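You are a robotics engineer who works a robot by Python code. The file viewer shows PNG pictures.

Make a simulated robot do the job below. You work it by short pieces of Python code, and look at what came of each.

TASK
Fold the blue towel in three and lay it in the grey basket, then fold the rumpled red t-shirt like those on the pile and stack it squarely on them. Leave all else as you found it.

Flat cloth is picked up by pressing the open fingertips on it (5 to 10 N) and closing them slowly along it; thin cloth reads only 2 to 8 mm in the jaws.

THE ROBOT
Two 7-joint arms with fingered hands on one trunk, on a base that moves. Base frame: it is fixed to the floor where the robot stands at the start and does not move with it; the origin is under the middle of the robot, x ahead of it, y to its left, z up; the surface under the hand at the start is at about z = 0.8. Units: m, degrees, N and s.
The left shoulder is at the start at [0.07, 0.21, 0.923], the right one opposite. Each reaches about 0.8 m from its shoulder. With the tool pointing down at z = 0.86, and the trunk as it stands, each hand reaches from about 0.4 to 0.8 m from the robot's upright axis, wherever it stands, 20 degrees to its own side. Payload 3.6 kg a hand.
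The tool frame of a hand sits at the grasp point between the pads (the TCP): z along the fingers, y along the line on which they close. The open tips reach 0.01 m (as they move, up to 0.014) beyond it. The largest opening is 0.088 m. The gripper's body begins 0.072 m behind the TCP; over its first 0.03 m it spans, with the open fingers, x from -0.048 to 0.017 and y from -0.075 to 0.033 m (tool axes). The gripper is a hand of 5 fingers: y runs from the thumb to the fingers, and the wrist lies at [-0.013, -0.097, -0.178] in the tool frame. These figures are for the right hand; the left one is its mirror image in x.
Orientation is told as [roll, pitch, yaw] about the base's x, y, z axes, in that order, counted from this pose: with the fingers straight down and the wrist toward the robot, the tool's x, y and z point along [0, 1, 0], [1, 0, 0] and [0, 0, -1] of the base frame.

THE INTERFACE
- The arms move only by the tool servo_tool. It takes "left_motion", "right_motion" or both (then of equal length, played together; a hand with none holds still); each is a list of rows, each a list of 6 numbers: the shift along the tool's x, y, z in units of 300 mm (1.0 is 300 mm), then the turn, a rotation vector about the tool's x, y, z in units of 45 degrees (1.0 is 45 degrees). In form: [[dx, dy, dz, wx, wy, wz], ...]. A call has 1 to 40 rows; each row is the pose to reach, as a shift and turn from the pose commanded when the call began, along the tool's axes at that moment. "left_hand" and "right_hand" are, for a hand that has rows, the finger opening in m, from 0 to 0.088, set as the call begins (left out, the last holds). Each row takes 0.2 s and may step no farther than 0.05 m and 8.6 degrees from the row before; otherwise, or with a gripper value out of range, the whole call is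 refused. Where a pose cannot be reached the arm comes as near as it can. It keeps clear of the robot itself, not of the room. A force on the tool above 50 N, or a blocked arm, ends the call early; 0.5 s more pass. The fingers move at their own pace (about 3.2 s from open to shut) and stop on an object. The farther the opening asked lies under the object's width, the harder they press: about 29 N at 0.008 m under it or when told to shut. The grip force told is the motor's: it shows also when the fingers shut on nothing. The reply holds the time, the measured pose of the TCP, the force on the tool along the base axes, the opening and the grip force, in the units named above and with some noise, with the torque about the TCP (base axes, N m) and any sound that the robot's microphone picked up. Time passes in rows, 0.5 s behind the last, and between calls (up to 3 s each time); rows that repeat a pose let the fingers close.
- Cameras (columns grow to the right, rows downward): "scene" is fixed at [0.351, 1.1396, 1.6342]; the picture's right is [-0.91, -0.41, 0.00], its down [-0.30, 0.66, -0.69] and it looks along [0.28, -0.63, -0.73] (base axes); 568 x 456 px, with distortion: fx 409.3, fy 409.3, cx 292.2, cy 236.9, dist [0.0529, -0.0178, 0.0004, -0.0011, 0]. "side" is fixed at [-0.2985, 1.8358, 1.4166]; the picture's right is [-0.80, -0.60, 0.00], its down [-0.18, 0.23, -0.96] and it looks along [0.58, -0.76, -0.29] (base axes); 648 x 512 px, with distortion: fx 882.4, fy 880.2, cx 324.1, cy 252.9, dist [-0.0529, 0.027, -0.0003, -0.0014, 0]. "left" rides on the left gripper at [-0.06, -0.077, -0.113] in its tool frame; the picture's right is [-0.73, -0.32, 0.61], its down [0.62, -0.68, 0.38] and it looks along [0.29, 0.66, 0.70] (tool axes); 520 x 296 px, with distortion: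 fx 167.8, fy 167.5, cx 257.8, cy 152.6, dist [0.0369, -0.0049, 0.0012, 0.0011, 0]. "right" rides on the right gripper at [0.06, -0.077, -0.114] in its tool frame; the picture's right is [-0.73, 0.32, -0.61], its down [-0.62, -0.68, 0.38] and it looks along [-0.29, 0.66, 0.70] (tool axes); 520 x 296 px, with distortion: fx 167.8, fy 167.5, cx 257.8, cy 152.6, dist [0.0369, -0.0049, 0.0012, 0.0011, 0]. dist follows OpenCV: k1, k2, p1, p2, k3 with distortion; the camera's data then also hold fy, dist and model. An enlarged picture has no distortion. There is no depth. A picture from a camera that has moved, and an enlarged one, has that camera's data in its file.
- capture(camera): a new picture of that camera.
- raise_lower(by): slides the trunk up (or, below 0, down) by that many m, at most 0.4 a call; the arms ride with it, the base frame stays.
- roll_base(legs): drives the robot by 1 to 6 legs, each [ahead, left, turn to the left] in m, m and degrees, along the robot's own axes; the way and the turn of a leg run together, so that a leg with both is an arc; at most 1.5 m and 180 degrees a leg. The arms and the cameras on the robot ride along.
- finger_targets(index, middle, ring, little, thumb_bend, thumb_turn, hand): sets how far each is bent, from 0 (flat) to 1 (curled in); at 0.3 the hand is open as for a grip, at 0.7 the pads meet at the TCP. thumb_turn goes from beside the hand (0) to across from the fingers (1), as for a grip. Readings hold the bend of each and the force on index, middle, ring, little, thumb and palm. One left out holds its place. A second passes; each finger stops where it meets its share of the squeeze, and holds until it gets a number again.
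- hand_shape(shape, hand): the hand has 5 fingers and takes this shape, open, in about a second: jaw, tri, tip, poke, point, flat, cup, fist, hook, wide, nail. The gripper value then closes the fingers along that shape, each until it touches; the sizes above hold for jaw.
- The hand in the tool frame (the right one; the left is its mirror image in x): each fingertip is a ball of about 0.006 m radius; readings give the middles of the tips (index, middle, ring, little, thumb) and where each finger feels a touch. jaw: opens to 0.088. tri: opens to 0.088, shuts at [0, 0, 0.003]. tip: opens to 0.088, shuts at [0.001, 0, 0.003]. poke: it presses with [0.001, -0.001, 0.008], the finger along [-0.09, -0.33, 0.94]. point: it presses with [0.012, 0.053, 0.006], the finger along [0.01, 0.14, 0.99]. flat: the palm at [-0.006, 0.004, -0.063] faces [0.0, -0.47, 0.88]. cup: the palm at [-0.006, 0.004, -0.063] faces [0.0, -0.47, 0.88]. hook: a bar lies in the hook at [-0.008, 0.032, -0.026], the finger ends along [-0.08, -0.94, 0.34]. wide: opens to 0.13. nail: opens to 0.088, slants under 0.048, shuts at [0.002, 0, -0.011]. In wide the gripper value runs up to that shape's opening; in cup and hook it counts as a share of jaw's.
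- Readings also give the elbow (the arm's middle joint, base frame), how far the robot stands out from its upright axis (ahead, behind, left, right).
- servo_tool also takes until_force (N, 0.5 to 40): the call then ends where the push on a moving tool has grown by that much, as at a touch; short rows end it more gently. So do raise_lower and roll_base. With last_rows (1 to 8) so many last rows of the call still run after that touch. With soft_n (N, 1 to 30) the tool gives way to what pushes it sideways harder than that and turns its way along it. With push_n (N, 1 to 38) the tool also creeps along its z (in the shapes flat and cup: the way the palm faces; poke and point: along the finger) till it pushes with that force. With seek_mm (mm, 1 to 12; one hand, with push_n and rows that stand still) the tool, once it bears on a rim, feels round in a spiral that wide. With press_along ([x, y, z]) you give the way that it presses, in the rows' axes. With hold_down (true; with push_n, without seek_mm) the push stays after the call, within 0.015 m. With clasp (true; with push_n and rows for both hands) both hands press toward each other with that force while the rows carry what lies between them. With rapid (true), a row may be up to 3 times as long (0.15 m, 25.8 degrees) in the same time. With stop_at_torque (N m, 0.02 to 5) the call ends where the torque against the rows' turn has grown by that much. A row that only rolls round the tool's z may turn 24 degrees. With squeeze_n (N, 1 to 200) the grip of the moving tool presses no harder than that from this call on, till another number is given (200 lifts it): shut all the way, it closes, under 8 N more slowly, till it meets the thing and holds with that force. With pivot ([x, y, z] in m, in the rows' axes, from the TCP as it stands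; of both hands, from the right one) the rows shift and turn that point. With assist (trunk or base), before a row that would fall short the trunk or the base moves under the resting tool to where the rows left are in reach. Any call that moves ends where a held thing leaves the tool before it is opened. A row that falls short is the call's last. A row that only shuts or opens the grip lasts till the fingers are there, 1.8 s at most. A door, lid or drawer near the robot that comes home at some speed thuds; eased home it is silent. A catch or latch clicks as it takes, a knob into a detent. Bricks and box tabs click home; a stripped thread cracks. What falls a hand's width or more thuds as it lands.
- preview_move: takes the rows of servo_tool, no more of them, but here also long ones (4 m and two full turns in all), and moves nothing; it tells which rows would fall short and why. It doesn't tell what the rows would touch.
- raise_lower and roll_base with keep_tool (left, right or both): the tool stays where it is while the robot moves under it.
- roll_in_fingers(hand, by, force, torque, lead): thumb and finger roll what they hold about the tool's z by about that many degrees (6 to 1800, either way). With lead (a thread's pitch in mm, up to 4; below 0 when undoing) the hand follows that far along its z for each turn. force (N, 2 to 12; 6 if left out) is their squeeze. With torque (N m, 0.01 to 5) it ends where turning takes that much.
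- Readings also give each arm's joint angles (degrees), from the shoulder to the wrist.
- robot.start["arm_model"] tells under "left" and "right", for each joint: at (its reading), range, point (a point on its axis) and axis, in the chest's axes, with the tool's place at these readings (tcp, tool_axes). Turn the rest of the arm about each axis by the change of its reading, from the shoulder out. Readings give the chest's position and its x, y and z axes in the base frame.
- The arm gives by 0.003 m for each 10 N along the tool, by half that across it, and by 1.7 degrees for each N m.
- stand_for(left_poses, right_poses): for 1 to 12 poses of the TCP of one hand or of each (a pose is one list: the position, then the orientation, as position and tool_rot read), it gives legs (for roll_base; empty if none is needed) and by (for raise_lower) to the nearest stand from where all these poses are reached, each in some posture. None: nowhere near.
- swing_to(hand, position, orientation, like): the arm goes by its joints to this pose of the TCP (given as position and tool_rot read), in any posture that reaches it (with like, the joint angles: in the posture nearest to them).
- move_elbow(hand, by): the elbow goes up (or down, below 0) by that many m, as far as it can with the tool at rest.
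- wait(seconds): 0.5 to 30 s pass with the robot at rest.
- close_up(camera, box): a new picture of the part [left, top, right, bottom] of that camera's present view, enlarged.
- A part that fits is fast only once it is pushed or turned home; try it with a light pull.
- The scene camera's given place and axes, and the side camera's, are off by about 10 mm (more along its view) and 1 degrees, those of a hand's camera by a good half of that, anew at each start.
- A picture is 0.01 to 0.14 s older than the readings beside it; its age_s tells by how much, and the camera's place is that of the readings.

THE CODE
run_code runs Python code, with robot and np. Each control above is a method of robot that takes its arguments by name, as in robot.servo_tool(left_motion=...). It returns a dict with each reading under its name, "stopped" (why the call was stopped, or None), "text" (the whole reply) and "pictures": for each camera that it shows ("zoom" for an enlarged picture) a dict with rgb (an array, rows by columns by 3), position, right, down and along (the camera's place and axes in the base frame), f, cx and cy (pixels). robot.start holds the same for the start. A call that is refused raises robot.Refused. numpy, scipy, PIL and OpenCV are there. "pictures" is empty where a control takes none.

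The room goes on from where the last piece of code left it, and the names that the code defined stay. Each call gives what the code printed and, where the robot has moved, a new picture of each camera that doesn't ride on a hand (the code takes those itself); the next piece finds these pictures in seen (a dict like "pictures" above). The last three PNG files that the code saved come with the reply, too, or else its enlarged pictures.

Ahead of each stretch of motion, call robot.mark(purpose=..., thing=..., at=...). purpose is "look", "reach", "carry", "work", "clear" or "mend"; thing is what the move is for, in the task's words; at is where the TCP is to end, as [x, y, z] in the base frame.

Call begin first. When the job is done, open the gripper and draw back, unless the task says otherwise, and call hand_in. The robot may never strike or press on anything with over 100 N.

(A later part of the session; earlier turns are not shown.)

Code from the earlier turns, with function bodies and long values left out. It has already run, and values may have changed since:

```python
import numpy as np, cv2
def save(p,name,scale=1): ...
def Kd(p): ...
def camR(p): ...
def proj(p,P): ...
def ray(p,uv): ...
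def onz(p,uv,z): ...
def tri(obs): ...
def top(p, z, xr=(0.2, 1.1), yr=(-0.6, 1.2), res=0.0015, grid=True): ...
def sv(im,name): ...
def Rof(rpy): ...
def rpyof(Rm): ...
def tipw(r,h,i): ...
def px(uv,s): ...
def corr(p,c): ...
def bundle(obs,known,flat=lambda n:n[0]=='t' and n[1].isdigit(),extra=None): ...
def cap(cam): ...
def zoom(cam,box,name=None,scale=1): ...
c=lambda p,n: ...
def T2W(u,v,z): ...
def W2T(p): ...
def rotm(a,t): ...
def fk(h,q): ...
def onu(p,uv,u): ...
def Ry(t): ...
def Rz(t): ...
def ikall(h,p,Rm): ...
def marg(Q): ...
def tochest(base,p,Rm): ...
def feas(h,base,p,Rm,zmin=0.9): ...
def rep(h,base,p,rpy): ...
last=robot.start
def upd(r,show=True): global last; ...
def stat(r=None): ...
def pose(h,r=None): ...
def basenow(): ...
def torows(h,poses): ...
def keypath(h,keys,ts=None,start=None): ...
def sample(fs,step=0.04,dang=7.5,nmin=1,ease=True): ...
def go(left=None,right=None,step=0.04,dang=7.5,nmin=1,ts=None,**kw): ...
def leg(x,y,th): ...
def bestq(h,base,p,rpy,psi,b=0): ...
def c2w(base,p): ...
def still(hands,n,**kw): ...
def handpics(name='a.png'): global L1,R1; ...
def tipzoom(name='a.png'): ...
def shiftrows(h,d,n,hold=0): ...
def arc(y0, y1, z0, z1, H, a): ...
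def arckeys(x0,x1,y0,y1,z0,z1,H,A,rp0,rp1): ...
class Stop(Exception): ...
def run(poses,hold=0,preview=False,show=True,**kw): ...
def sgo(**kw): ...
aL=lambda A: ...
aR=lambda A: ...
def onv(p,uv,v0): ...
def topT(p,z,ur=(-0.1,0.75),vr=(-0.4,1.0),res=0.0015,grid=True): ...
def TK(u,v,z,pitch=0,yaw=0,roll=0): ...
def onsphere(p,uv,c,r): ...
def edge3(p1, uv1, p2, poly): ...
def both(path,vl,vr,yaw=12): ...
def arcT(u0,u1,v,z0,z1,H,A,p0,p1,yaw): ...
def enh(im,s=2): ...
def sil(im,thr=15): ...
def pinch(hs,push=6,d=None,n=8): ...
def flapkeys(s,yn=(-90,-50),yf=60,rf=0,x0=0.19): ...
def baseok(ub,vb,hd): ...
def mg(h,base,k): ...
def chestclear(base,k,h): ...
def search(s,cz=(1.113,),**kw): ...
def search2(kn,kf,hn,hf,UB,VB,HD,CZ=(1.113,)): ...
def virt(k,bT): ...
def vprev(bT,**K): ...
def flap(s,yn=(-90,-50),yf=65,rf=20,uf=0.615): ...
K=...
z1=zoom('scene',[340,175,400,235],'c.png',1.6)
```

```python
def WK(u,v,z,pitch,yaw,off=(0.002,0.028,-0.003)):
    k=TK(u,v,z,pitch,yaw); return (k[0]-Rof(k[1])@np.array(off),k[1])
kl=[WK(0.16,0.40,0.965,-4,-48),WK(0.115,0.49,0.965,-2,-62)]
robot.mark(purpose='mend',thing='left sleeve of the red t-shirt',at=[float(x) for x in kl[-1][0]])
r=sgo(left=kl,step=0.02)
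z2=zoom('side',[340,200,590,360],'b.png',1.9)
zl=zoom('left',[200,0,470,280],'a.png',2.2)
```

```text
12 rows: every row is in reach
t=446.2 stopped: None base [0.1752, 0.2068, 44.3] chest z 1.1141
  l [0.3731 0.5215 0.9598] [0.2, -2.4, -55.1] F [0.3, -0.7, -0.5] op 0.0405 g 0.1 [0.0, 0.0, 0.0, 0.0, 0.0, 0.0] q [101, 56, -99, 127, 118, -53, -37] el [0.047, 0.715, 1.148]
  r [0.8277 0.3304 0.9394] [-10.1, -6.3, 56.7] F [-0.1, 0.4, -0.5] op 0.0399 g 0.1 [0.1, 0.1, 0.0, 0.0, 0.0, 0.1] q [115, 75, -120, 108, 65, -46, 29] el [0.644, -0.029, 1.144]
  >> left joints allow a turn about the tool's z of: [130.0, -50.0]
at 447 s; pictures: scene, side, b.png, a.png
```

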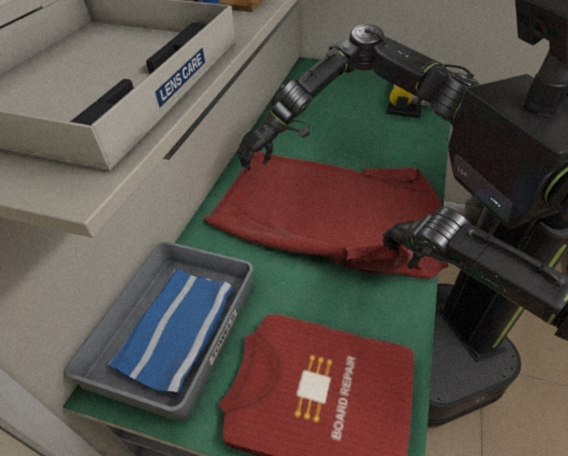

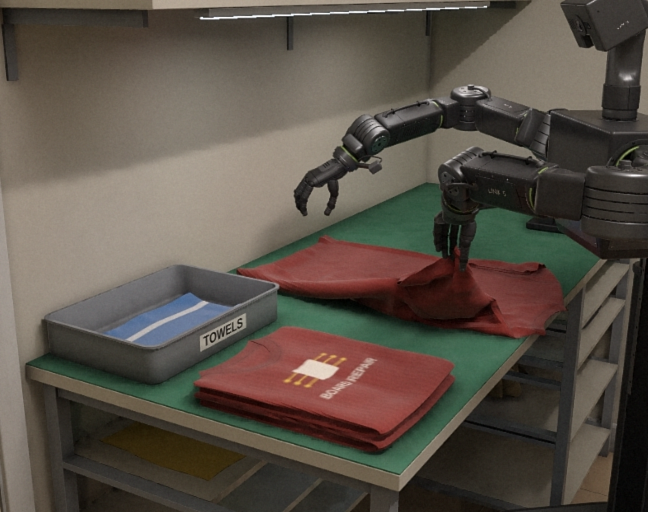

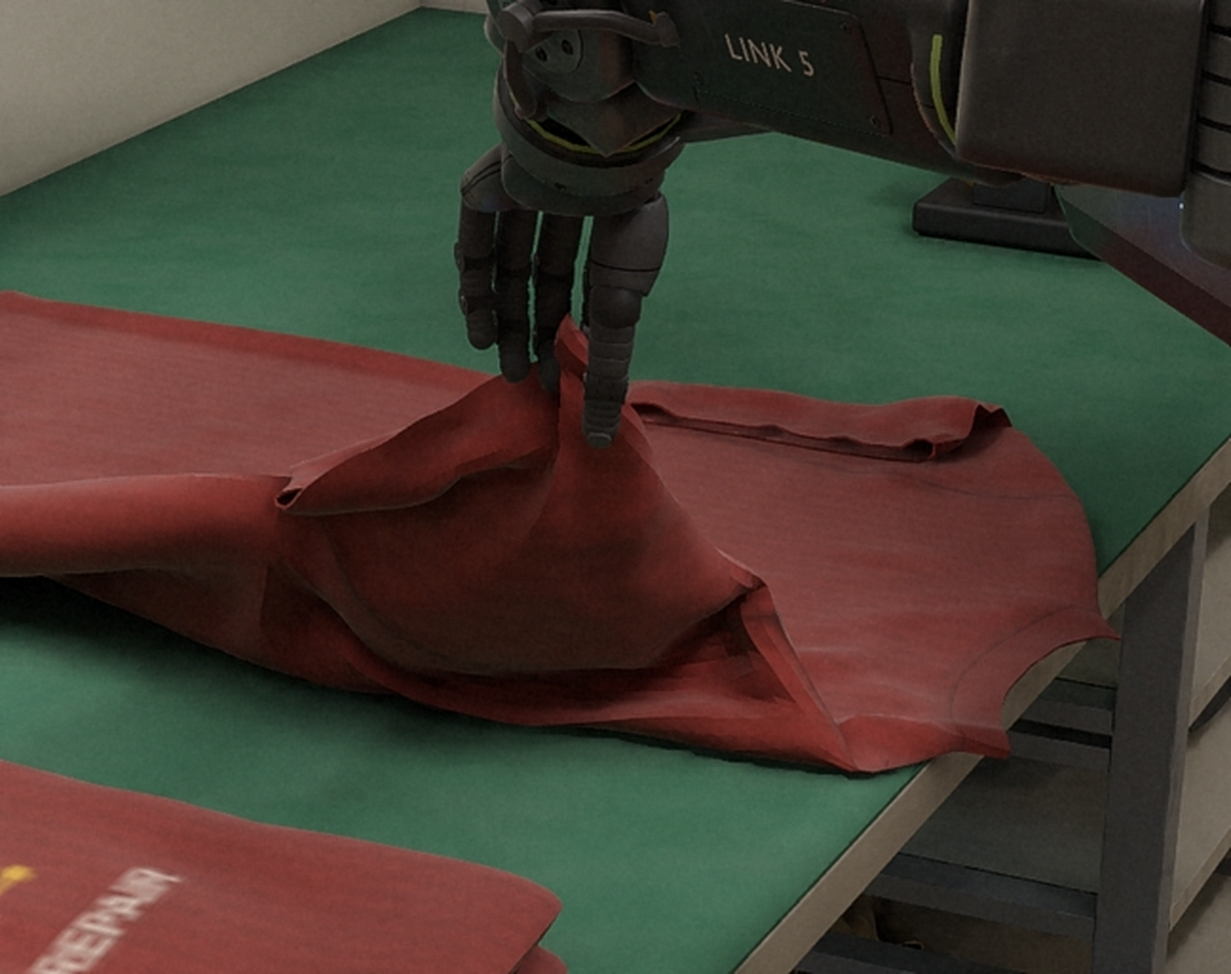

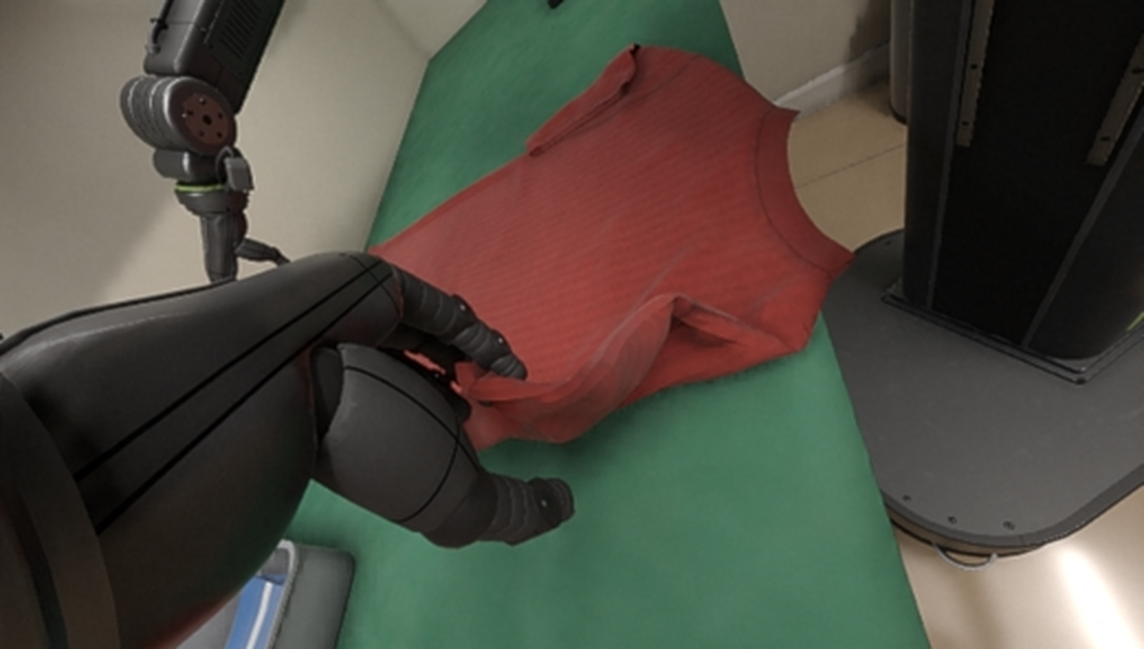

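```python
kl=[WK(0.122,0.40,0.955,-2,-64),WK(0.130,0.30,0.90,-2,-62),WK(0.136,0.228,0.84,-2,-60)]
robot.mark(purpose='mend',thing='left sleeve of the red t-shirt',at=[float(x) for x in kl[-1][0]])
r=sgo(left=kl,step=0.02)
z2=zoom('side',[220,220,590,370],'b.png',1.9)
zl=zoom('left',[200,0,470,280],'a.png',2.2)
z1=zoom('scene',[170,120,470,320]); sv(topT(z1,0.808,(-0.08,0.72),(-0.08,0.55),0.0008),'c.png')
```

```text
17 rows: every row is in reach
t=451.0 stopped: None base [0.1752, 0.2069, 44.3] chest z 1.113
  l [0.4238 0.2633 0.8353] [-0.1, -1.6, -53.5] F [-0.6, 0.0, 0.0] op 0.0408 g 0.2 [0.1, 0.0, 0.1, 0.0, 0.0, 0.0] q [86, 6, -109, 128, 51, -44, 39] el [0.294, 0.626, 1.082]
  r [0.8281 0.3301 0.9393] [-10.1, -6.3, 56.7] F [0.0, 0.4, -0.6] op 0.0399 g 0.1 [0.0, 0.1, 0.0, 0.0, 0.0, 0.0] q [115, 75, -120, 108, 65, -46, 29] el [0.644, -0.029, 1.144]
  >> left joints allow a turn about the tool's z of: [20.0, -10.0]
at 451 s; pictures: scene, side, b.png, a.png, c.png
```

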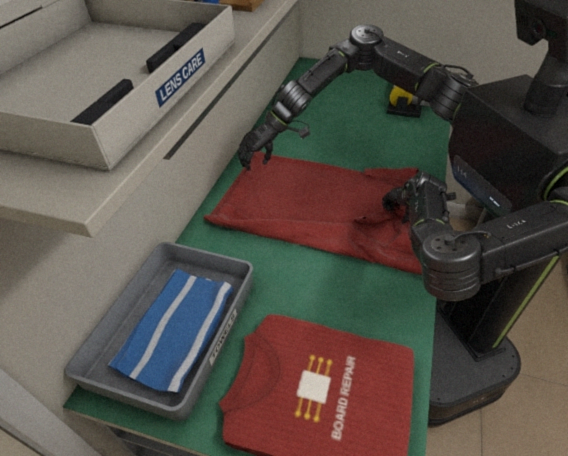

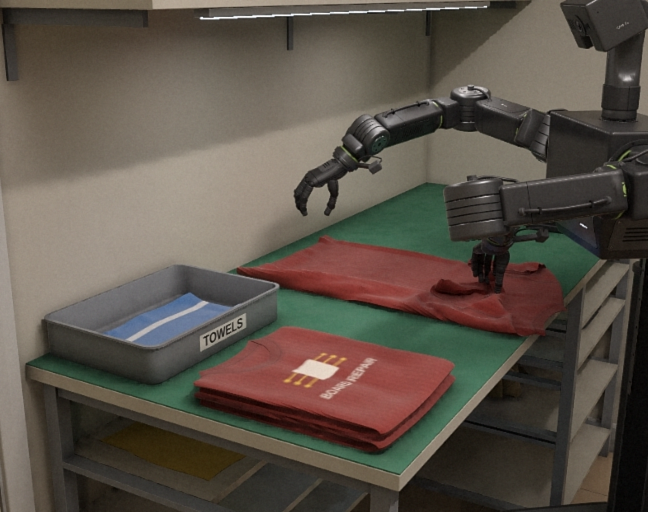

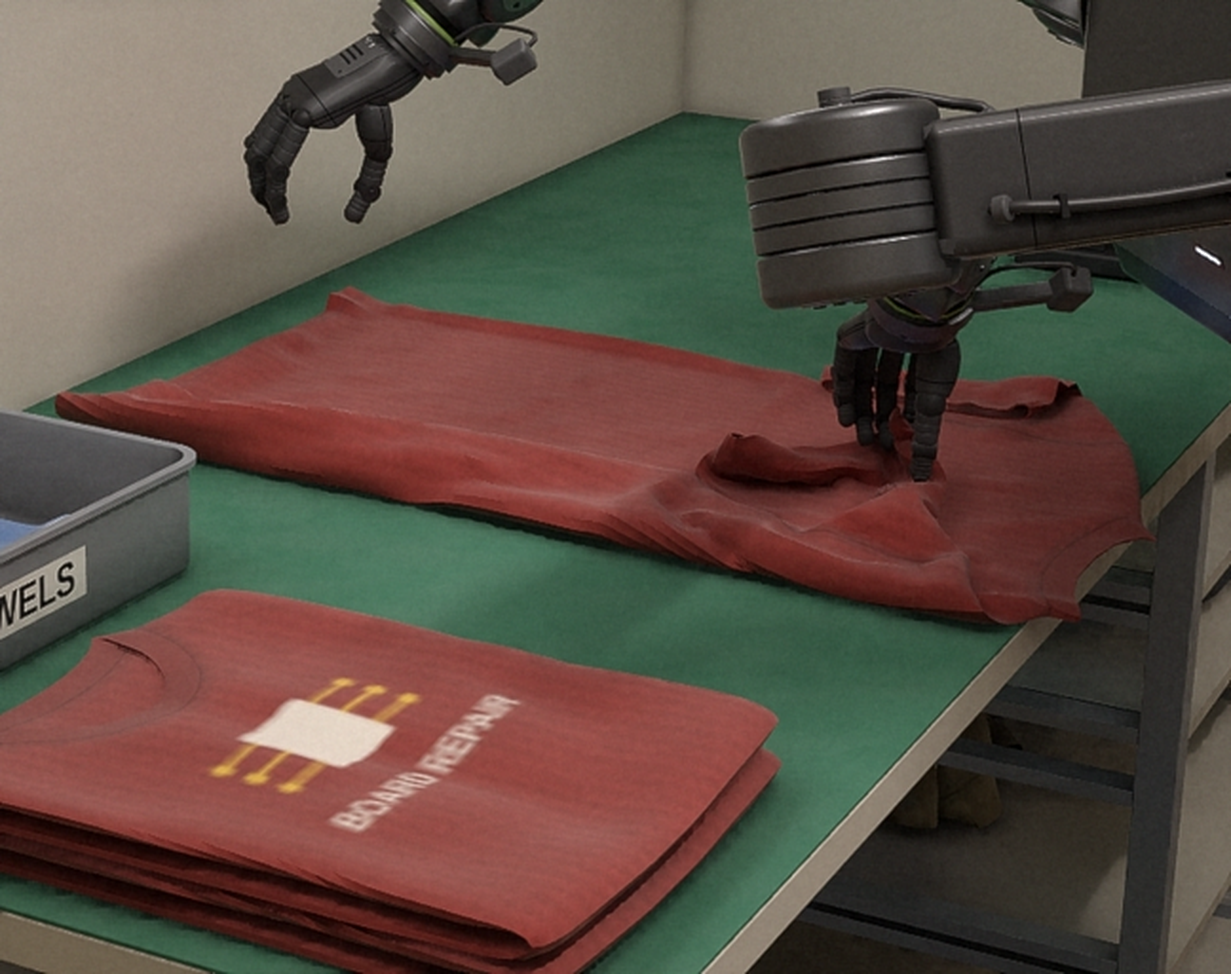

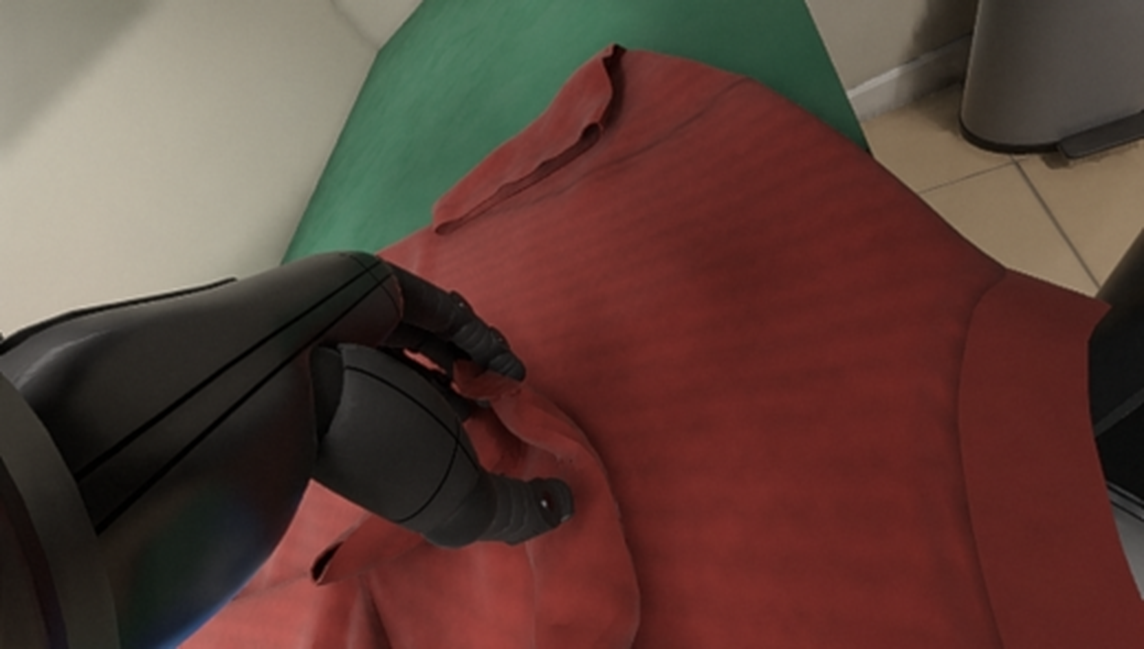

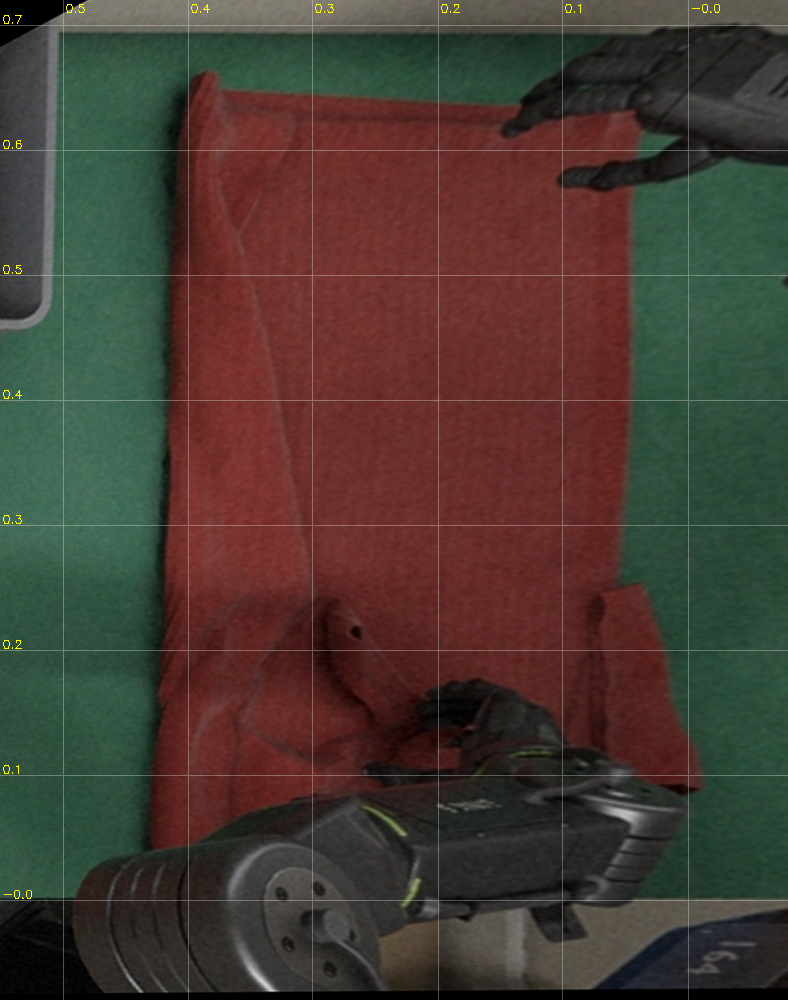

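```python
zr=zoom('right',[90,60,290,220],'a.png',2.2)
z2=zoom('side',[225,240,345,300],'b.png',1.8)
z1=zoom('scene',[195,185,275,250],'c.png',1.7)
```

```text
at 451 s; pictures: a.png, b.png, c.png
```

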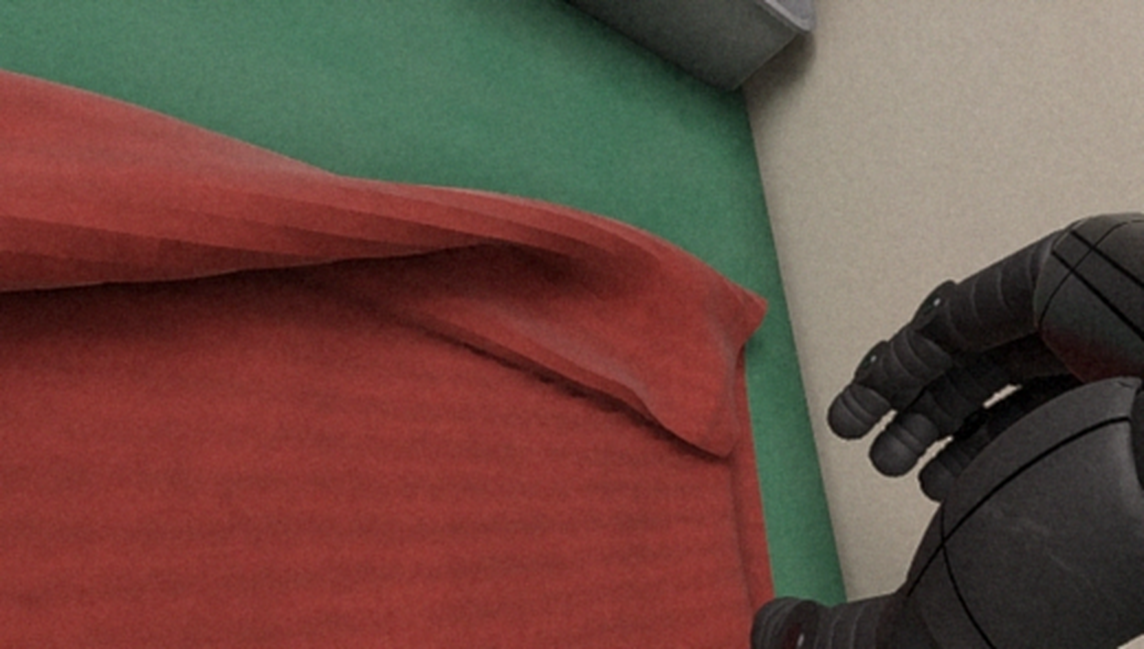

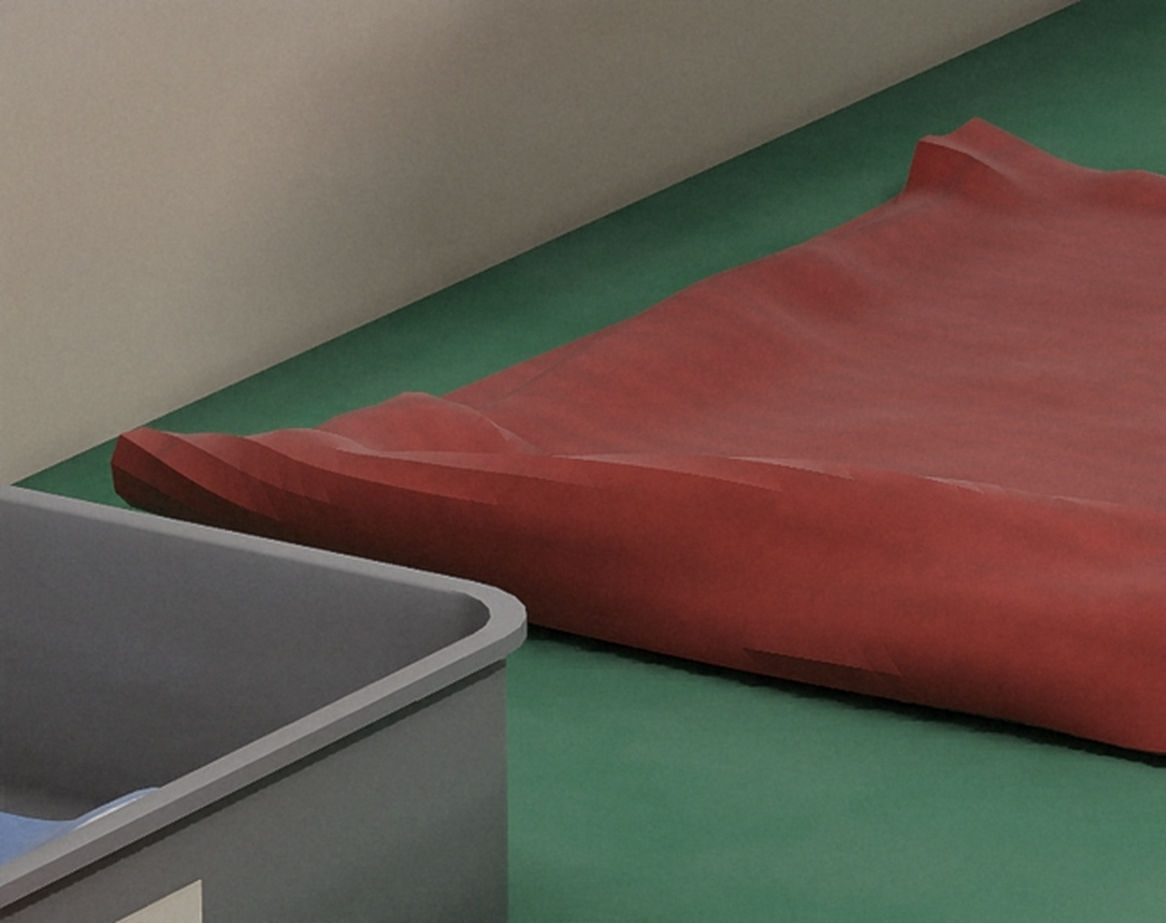

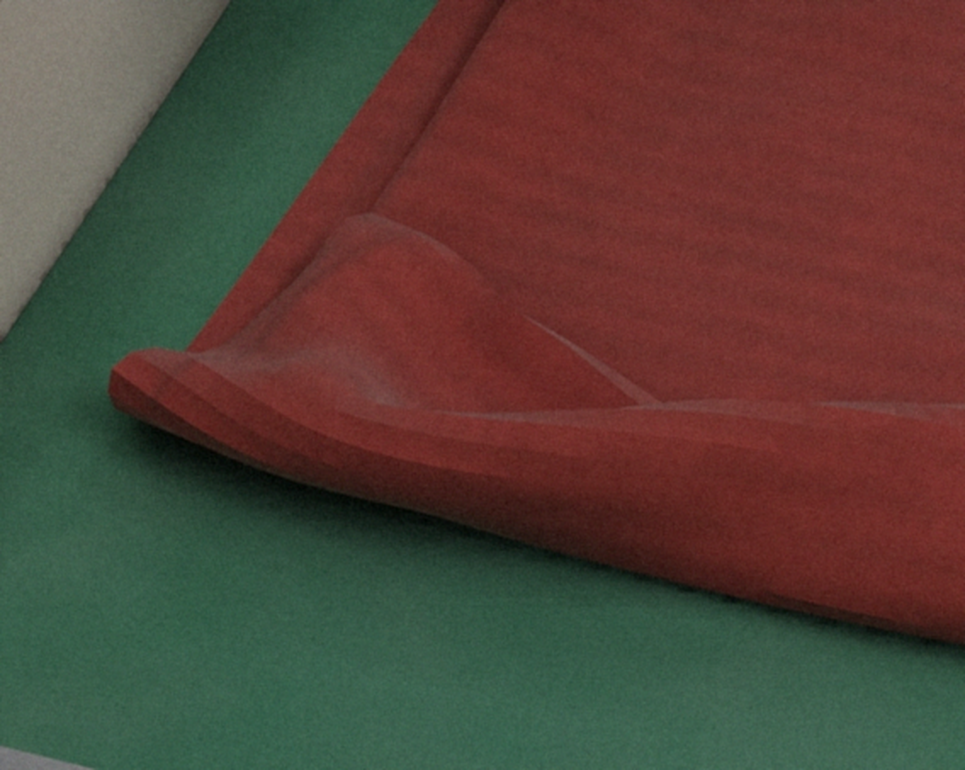

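```python
o=tri([(zr,px((725,457),2.2)),(z1,px((365,213),1.7))]); print('corner',W2T(o[0]),o[1])
print([np.round(W2T(onz(zr,px(uv,2.2),0.812))[0],3).tolist() for uv in[(725,457),(640,405),(520,360),(400,315),(742,345),(600,290)]])
robot.mark(purpose='mend',thing='hem corner of the red t-shirt',at=[float(x) for x in T2W(0.606,0.352,0.815)])
r=sgo(right=[TK(0.595,0.343,0.875,1,66,-18),TK(0.604,0.352,0.826,1,68,-20)],step=0.025,right_hand=0.028)
zr=zoom('right',[130,100,340,260],'a.png',2.2)
```

```text
corner [0.6219 0.3205 0.8125] [array([0.7, 0. ]), array([1. , 1.3])]
[[0.621, 0.321, 0.812], [0.58, 0.342, 0.812], [0.531, 0.355, 0.812], [0.493, 0.365, 0.812], [0.644, 0.378, 0.812], [0.568, 0.391, 0.812]]
8 rows: every row is in reach
t=453.5 stopped: None base [0.1752, 0.2069, 44.3] chest z 1.1151
  l [0.4238 0.2633 0.8354] [-0.1, -1.7, -53.5] F [-0.4, -0.1, -0.1] op 0.0393 g 0.0 [0.0, 0.1, 0.0, 0.0, 0.0, 0.1] q [86, 6, -109, 128, 51, -44, 39] el [0.295, 0.625, 1.083]
  r [0.8931 0.42   0.8258] [-20.0, 1.1, 74.7] F [-0.8, 0.2, -0.4] op 0.0282 g 0.0 [0.1, 0.0, 0.0, 0.1, 0.0, 0.0] q [96, 48, -123, 72, 82, -26, -1] el [0.678, 0.115, 1.122]
  >> right joints allow a turn about the tool's z of: [0.0, 0.0]
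at 454 s; pictures: scene, side, a.png
```

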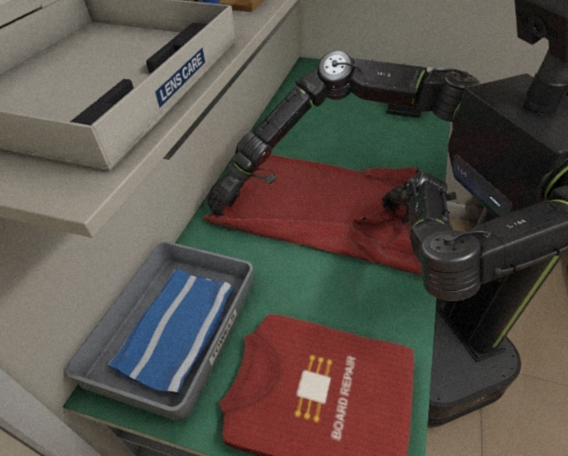

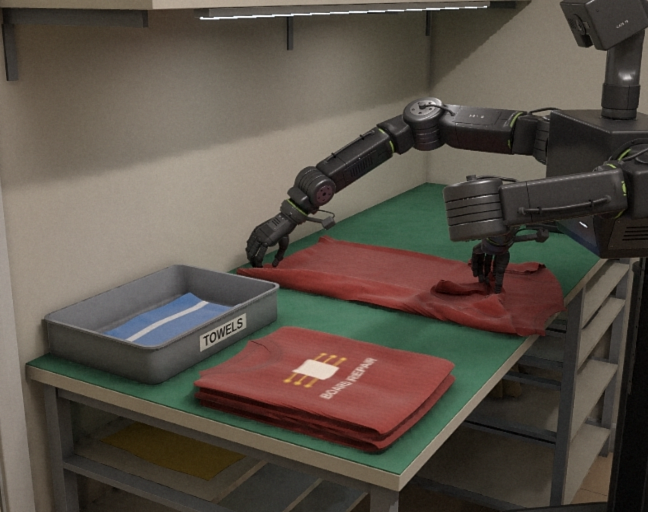

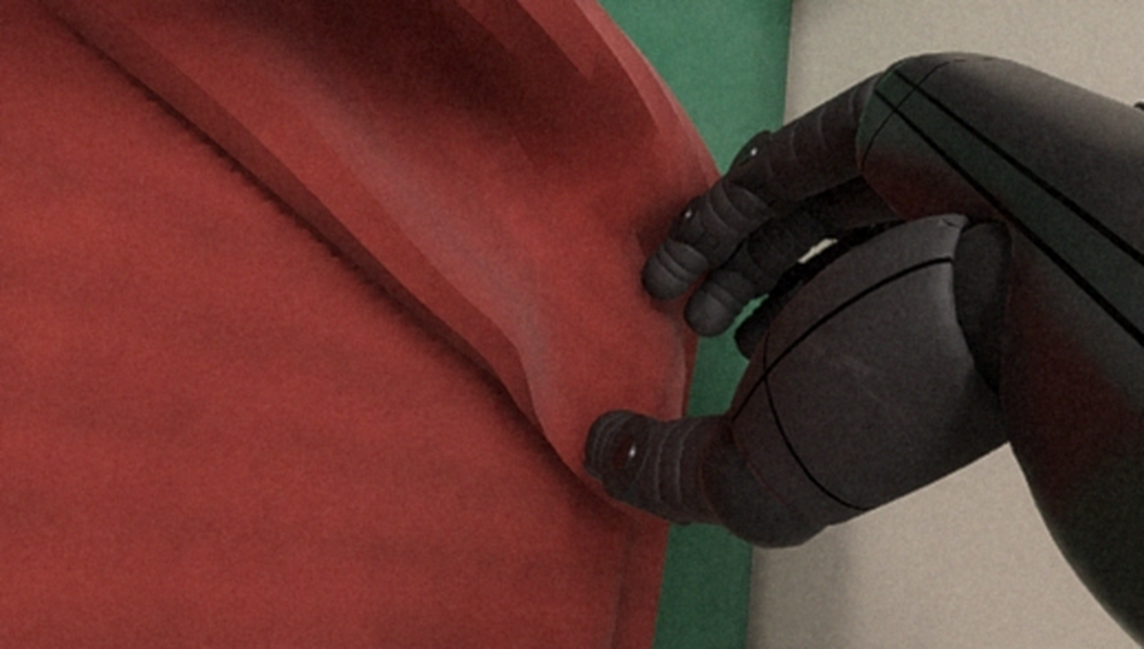

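```python
r=sgo(right=[TK(0.607,0.355,0.819,1,68,-20)],step=0.008,show=False)
pinch(['right'],push=3.5,n=6)
robot.mark(purpose='mend',thing='left side of the red t-shirt',at=[float(x) for x in T2W(0.61,0.40,0.88)])
K=dict(left=[WK(0.134,0.245,0.865,-2,-60),WK(0.130,0.29,0.91,-2,-62)],right=[TK(0.607,0.357,0.84,1,68,-20),TK(0.610,0.372,0.868,1,68,-20)])
r=sgo(step=0.018,ts=[1,2.5],**K)
zr=zoom('right',[90,60,340,270],'a.png',2.2)
z2=zoom('side',[220,220,590,370],'b.png',1.9)
```

```text
1 rows: every row is in reach
t=459.1 stopped: None base [0.1752, 0.2069, 44.3] chest z 1.1151
  l [0.4238 0.2632 0.8354] [-0.1, -1.7, -53.5] F [-0.5, -0.2, -0.1] op 0.0399 g 0.0 [0.0, 0.0, 0.1, 0.0, 0.0, 0.1] q [86, 6, -109, 127, 51, -44, 39] el [0.295, 0.625, 1.083]
  r [0.8961 0.423  0.815 ] [-20.0, 1.1, 74.6] F [-0.1, -0.5, 2.7] op 0.0 g 28.5 [0.1, 0.0, 0.0, 0.1, 0.0, 0.0] q [93, 46, -122, 69, 83, -25, -2] el [0.677, 0.122, 1.114]
  >> left_mean force: [-0.36, -0.01, 0.03] | right_mean force: [-0.88, -0.04, 3.14] | right joints allow a turn about the tool's z of: [0.0, 0.0]
7 rows: every row is in reach
t=461.1 stopped: None base [0.1752, 0.2068, 44.3] chest z 1.1124
  l [0.4117 0.3247 0.9061] [0.3, -2.4, -55.1] F [-0.3, -0.5, -0.4] op 0.0402 g 0.0 [0.0, 0.1, 0.1, 0.1, 0.0, 0.0] q [101, 19, -106, 135, 72, -37, 25] el [0.237, 0.669, 1.162]
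  r [0.8968 0.4402 0.8667] [-20.0, 1.1, 74.7] F [-1.1, -0.2, -1.0] op 0.0 g 28.9 [0.0, 0.0, 0.0, 0.1, 0.0, 0.1] q [99, 46, -120, 70, 86, -32, -5] el [0.677, 0.124, 1.133]
  >> left joints allow a turn about the tool's z of: [130.0, -40.0] | right joints allow a turn about the tool's z of: [0.0, 0.0]
at 461 s; pictures: scene, side, a.png, b.png
```

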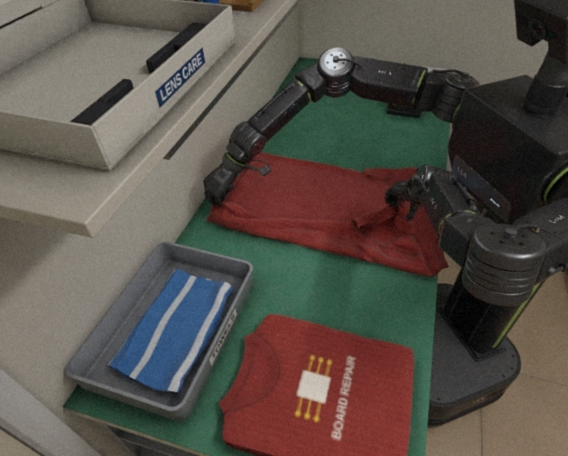

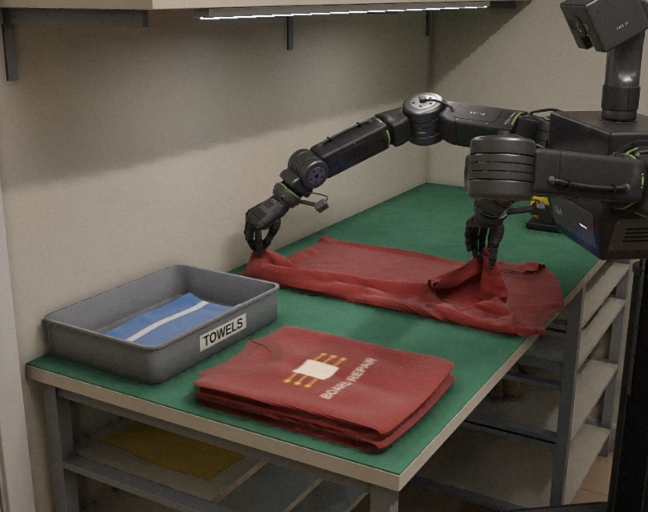

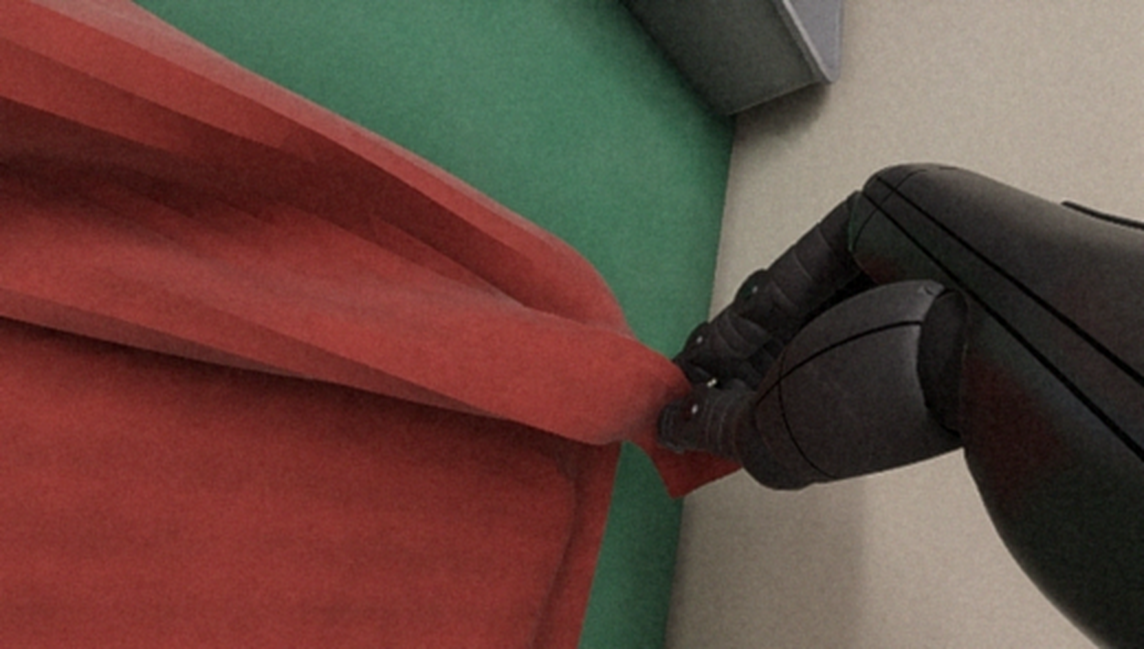

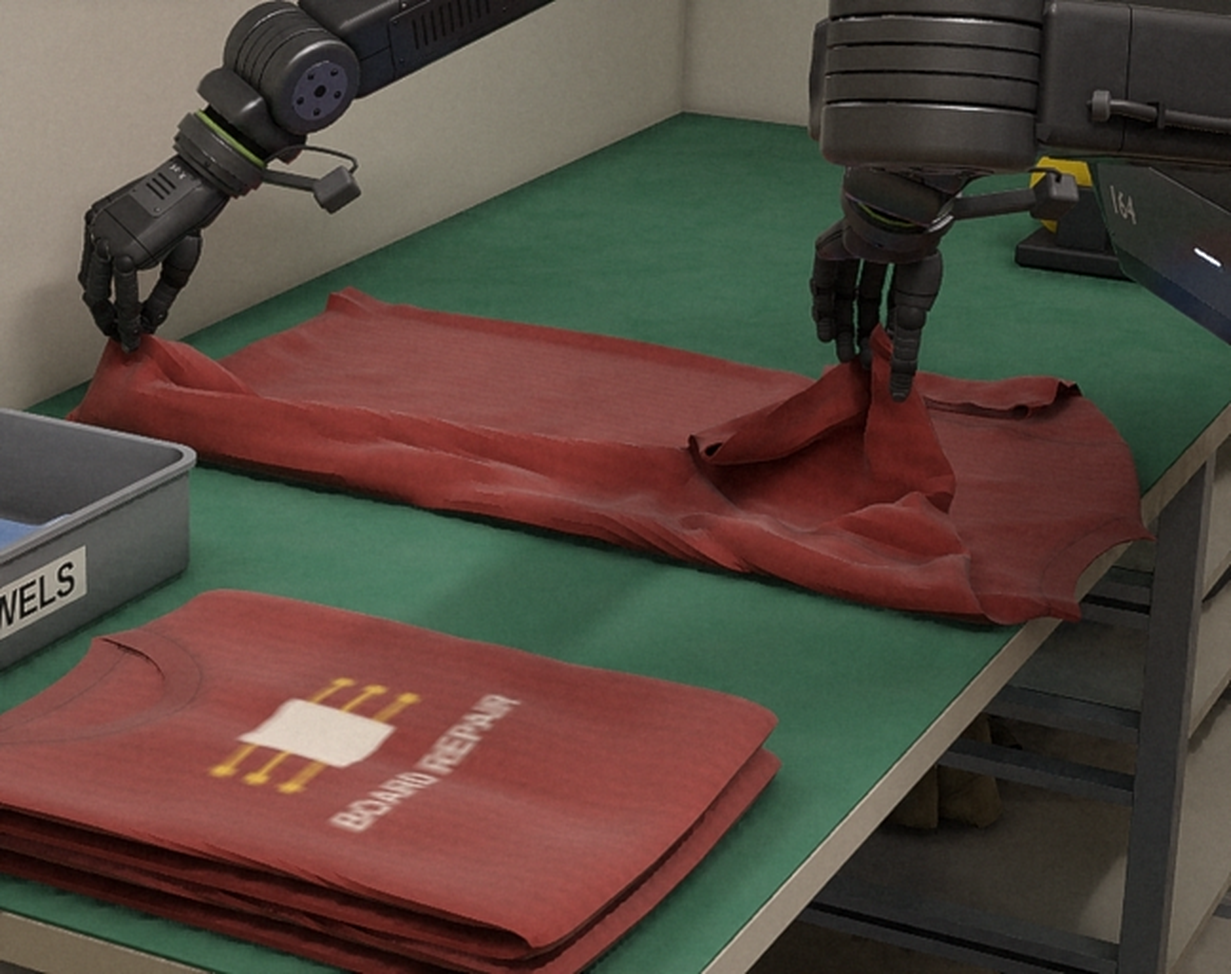

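```python
K=dict(left=[WK(0.122,0.39,0.985,-2,-64),WK(0.117,0.50,0.995,-2,-62),WK(0.122,0.595,0.93,-2,-58)],right=[TK(0.613,0.405,0.89,1,68,-20),TK(0.615,0.44,0.885,1,68,-20),TK(0.615,0.468,0.862,1,68,-20)])
robot.mark(purpose='mend',thing='left side of the red t-shirt',at=[float(x) for x in K['left'][-1][0]])
r=sgo(step=0.025,ts=[0.125,0.235,0.35],**K)
handpics('a.png')
z2=zoom('side',[220,220,590,370],'b.png',1.9)
z1=zoom('scene',[170,120,470,320]); sv(topT(z1,0.808,(-0.08,0.72),(-0.08,0.6),0.0008),'c.png')
```

```text
16 rows: every row is in reach
t=465.6 stopped: None base [0.1752, 0.2069, 44.3] chest z 1.1135
  l [0.3673 0.6262 0.9268] [-0.1, -1.6, -51.3] F [0.0, -0.6, -0.4] op 0.0405 g 0.0 [0.0, 0.0, 0.0, 0.0, 0.0, 0.0] q [95, 62, -98, 112, 121, -60, -55] el [0.019, 0.713, 1.124]
  r [0.8897 0.5373 0.8624] [-20.3, 0.9, 74.7] F [-0.8, -0.1, -0.5] op 0.0 g 28.5 [0.0, 0.0, 0.0, 0.0, 0.0, 0.1] q [91, 28, -113, 48, 92, -35, -11] el [0.656, 0.221, 1.108]
  >> left joints allow a turn about the tool's z of: [70.0, -210.0] | right joints allow a turn about the tool's z of: [0.0, 0.0]
at 466 s; pictures: scene, side, a.png, b.png, c.png
```

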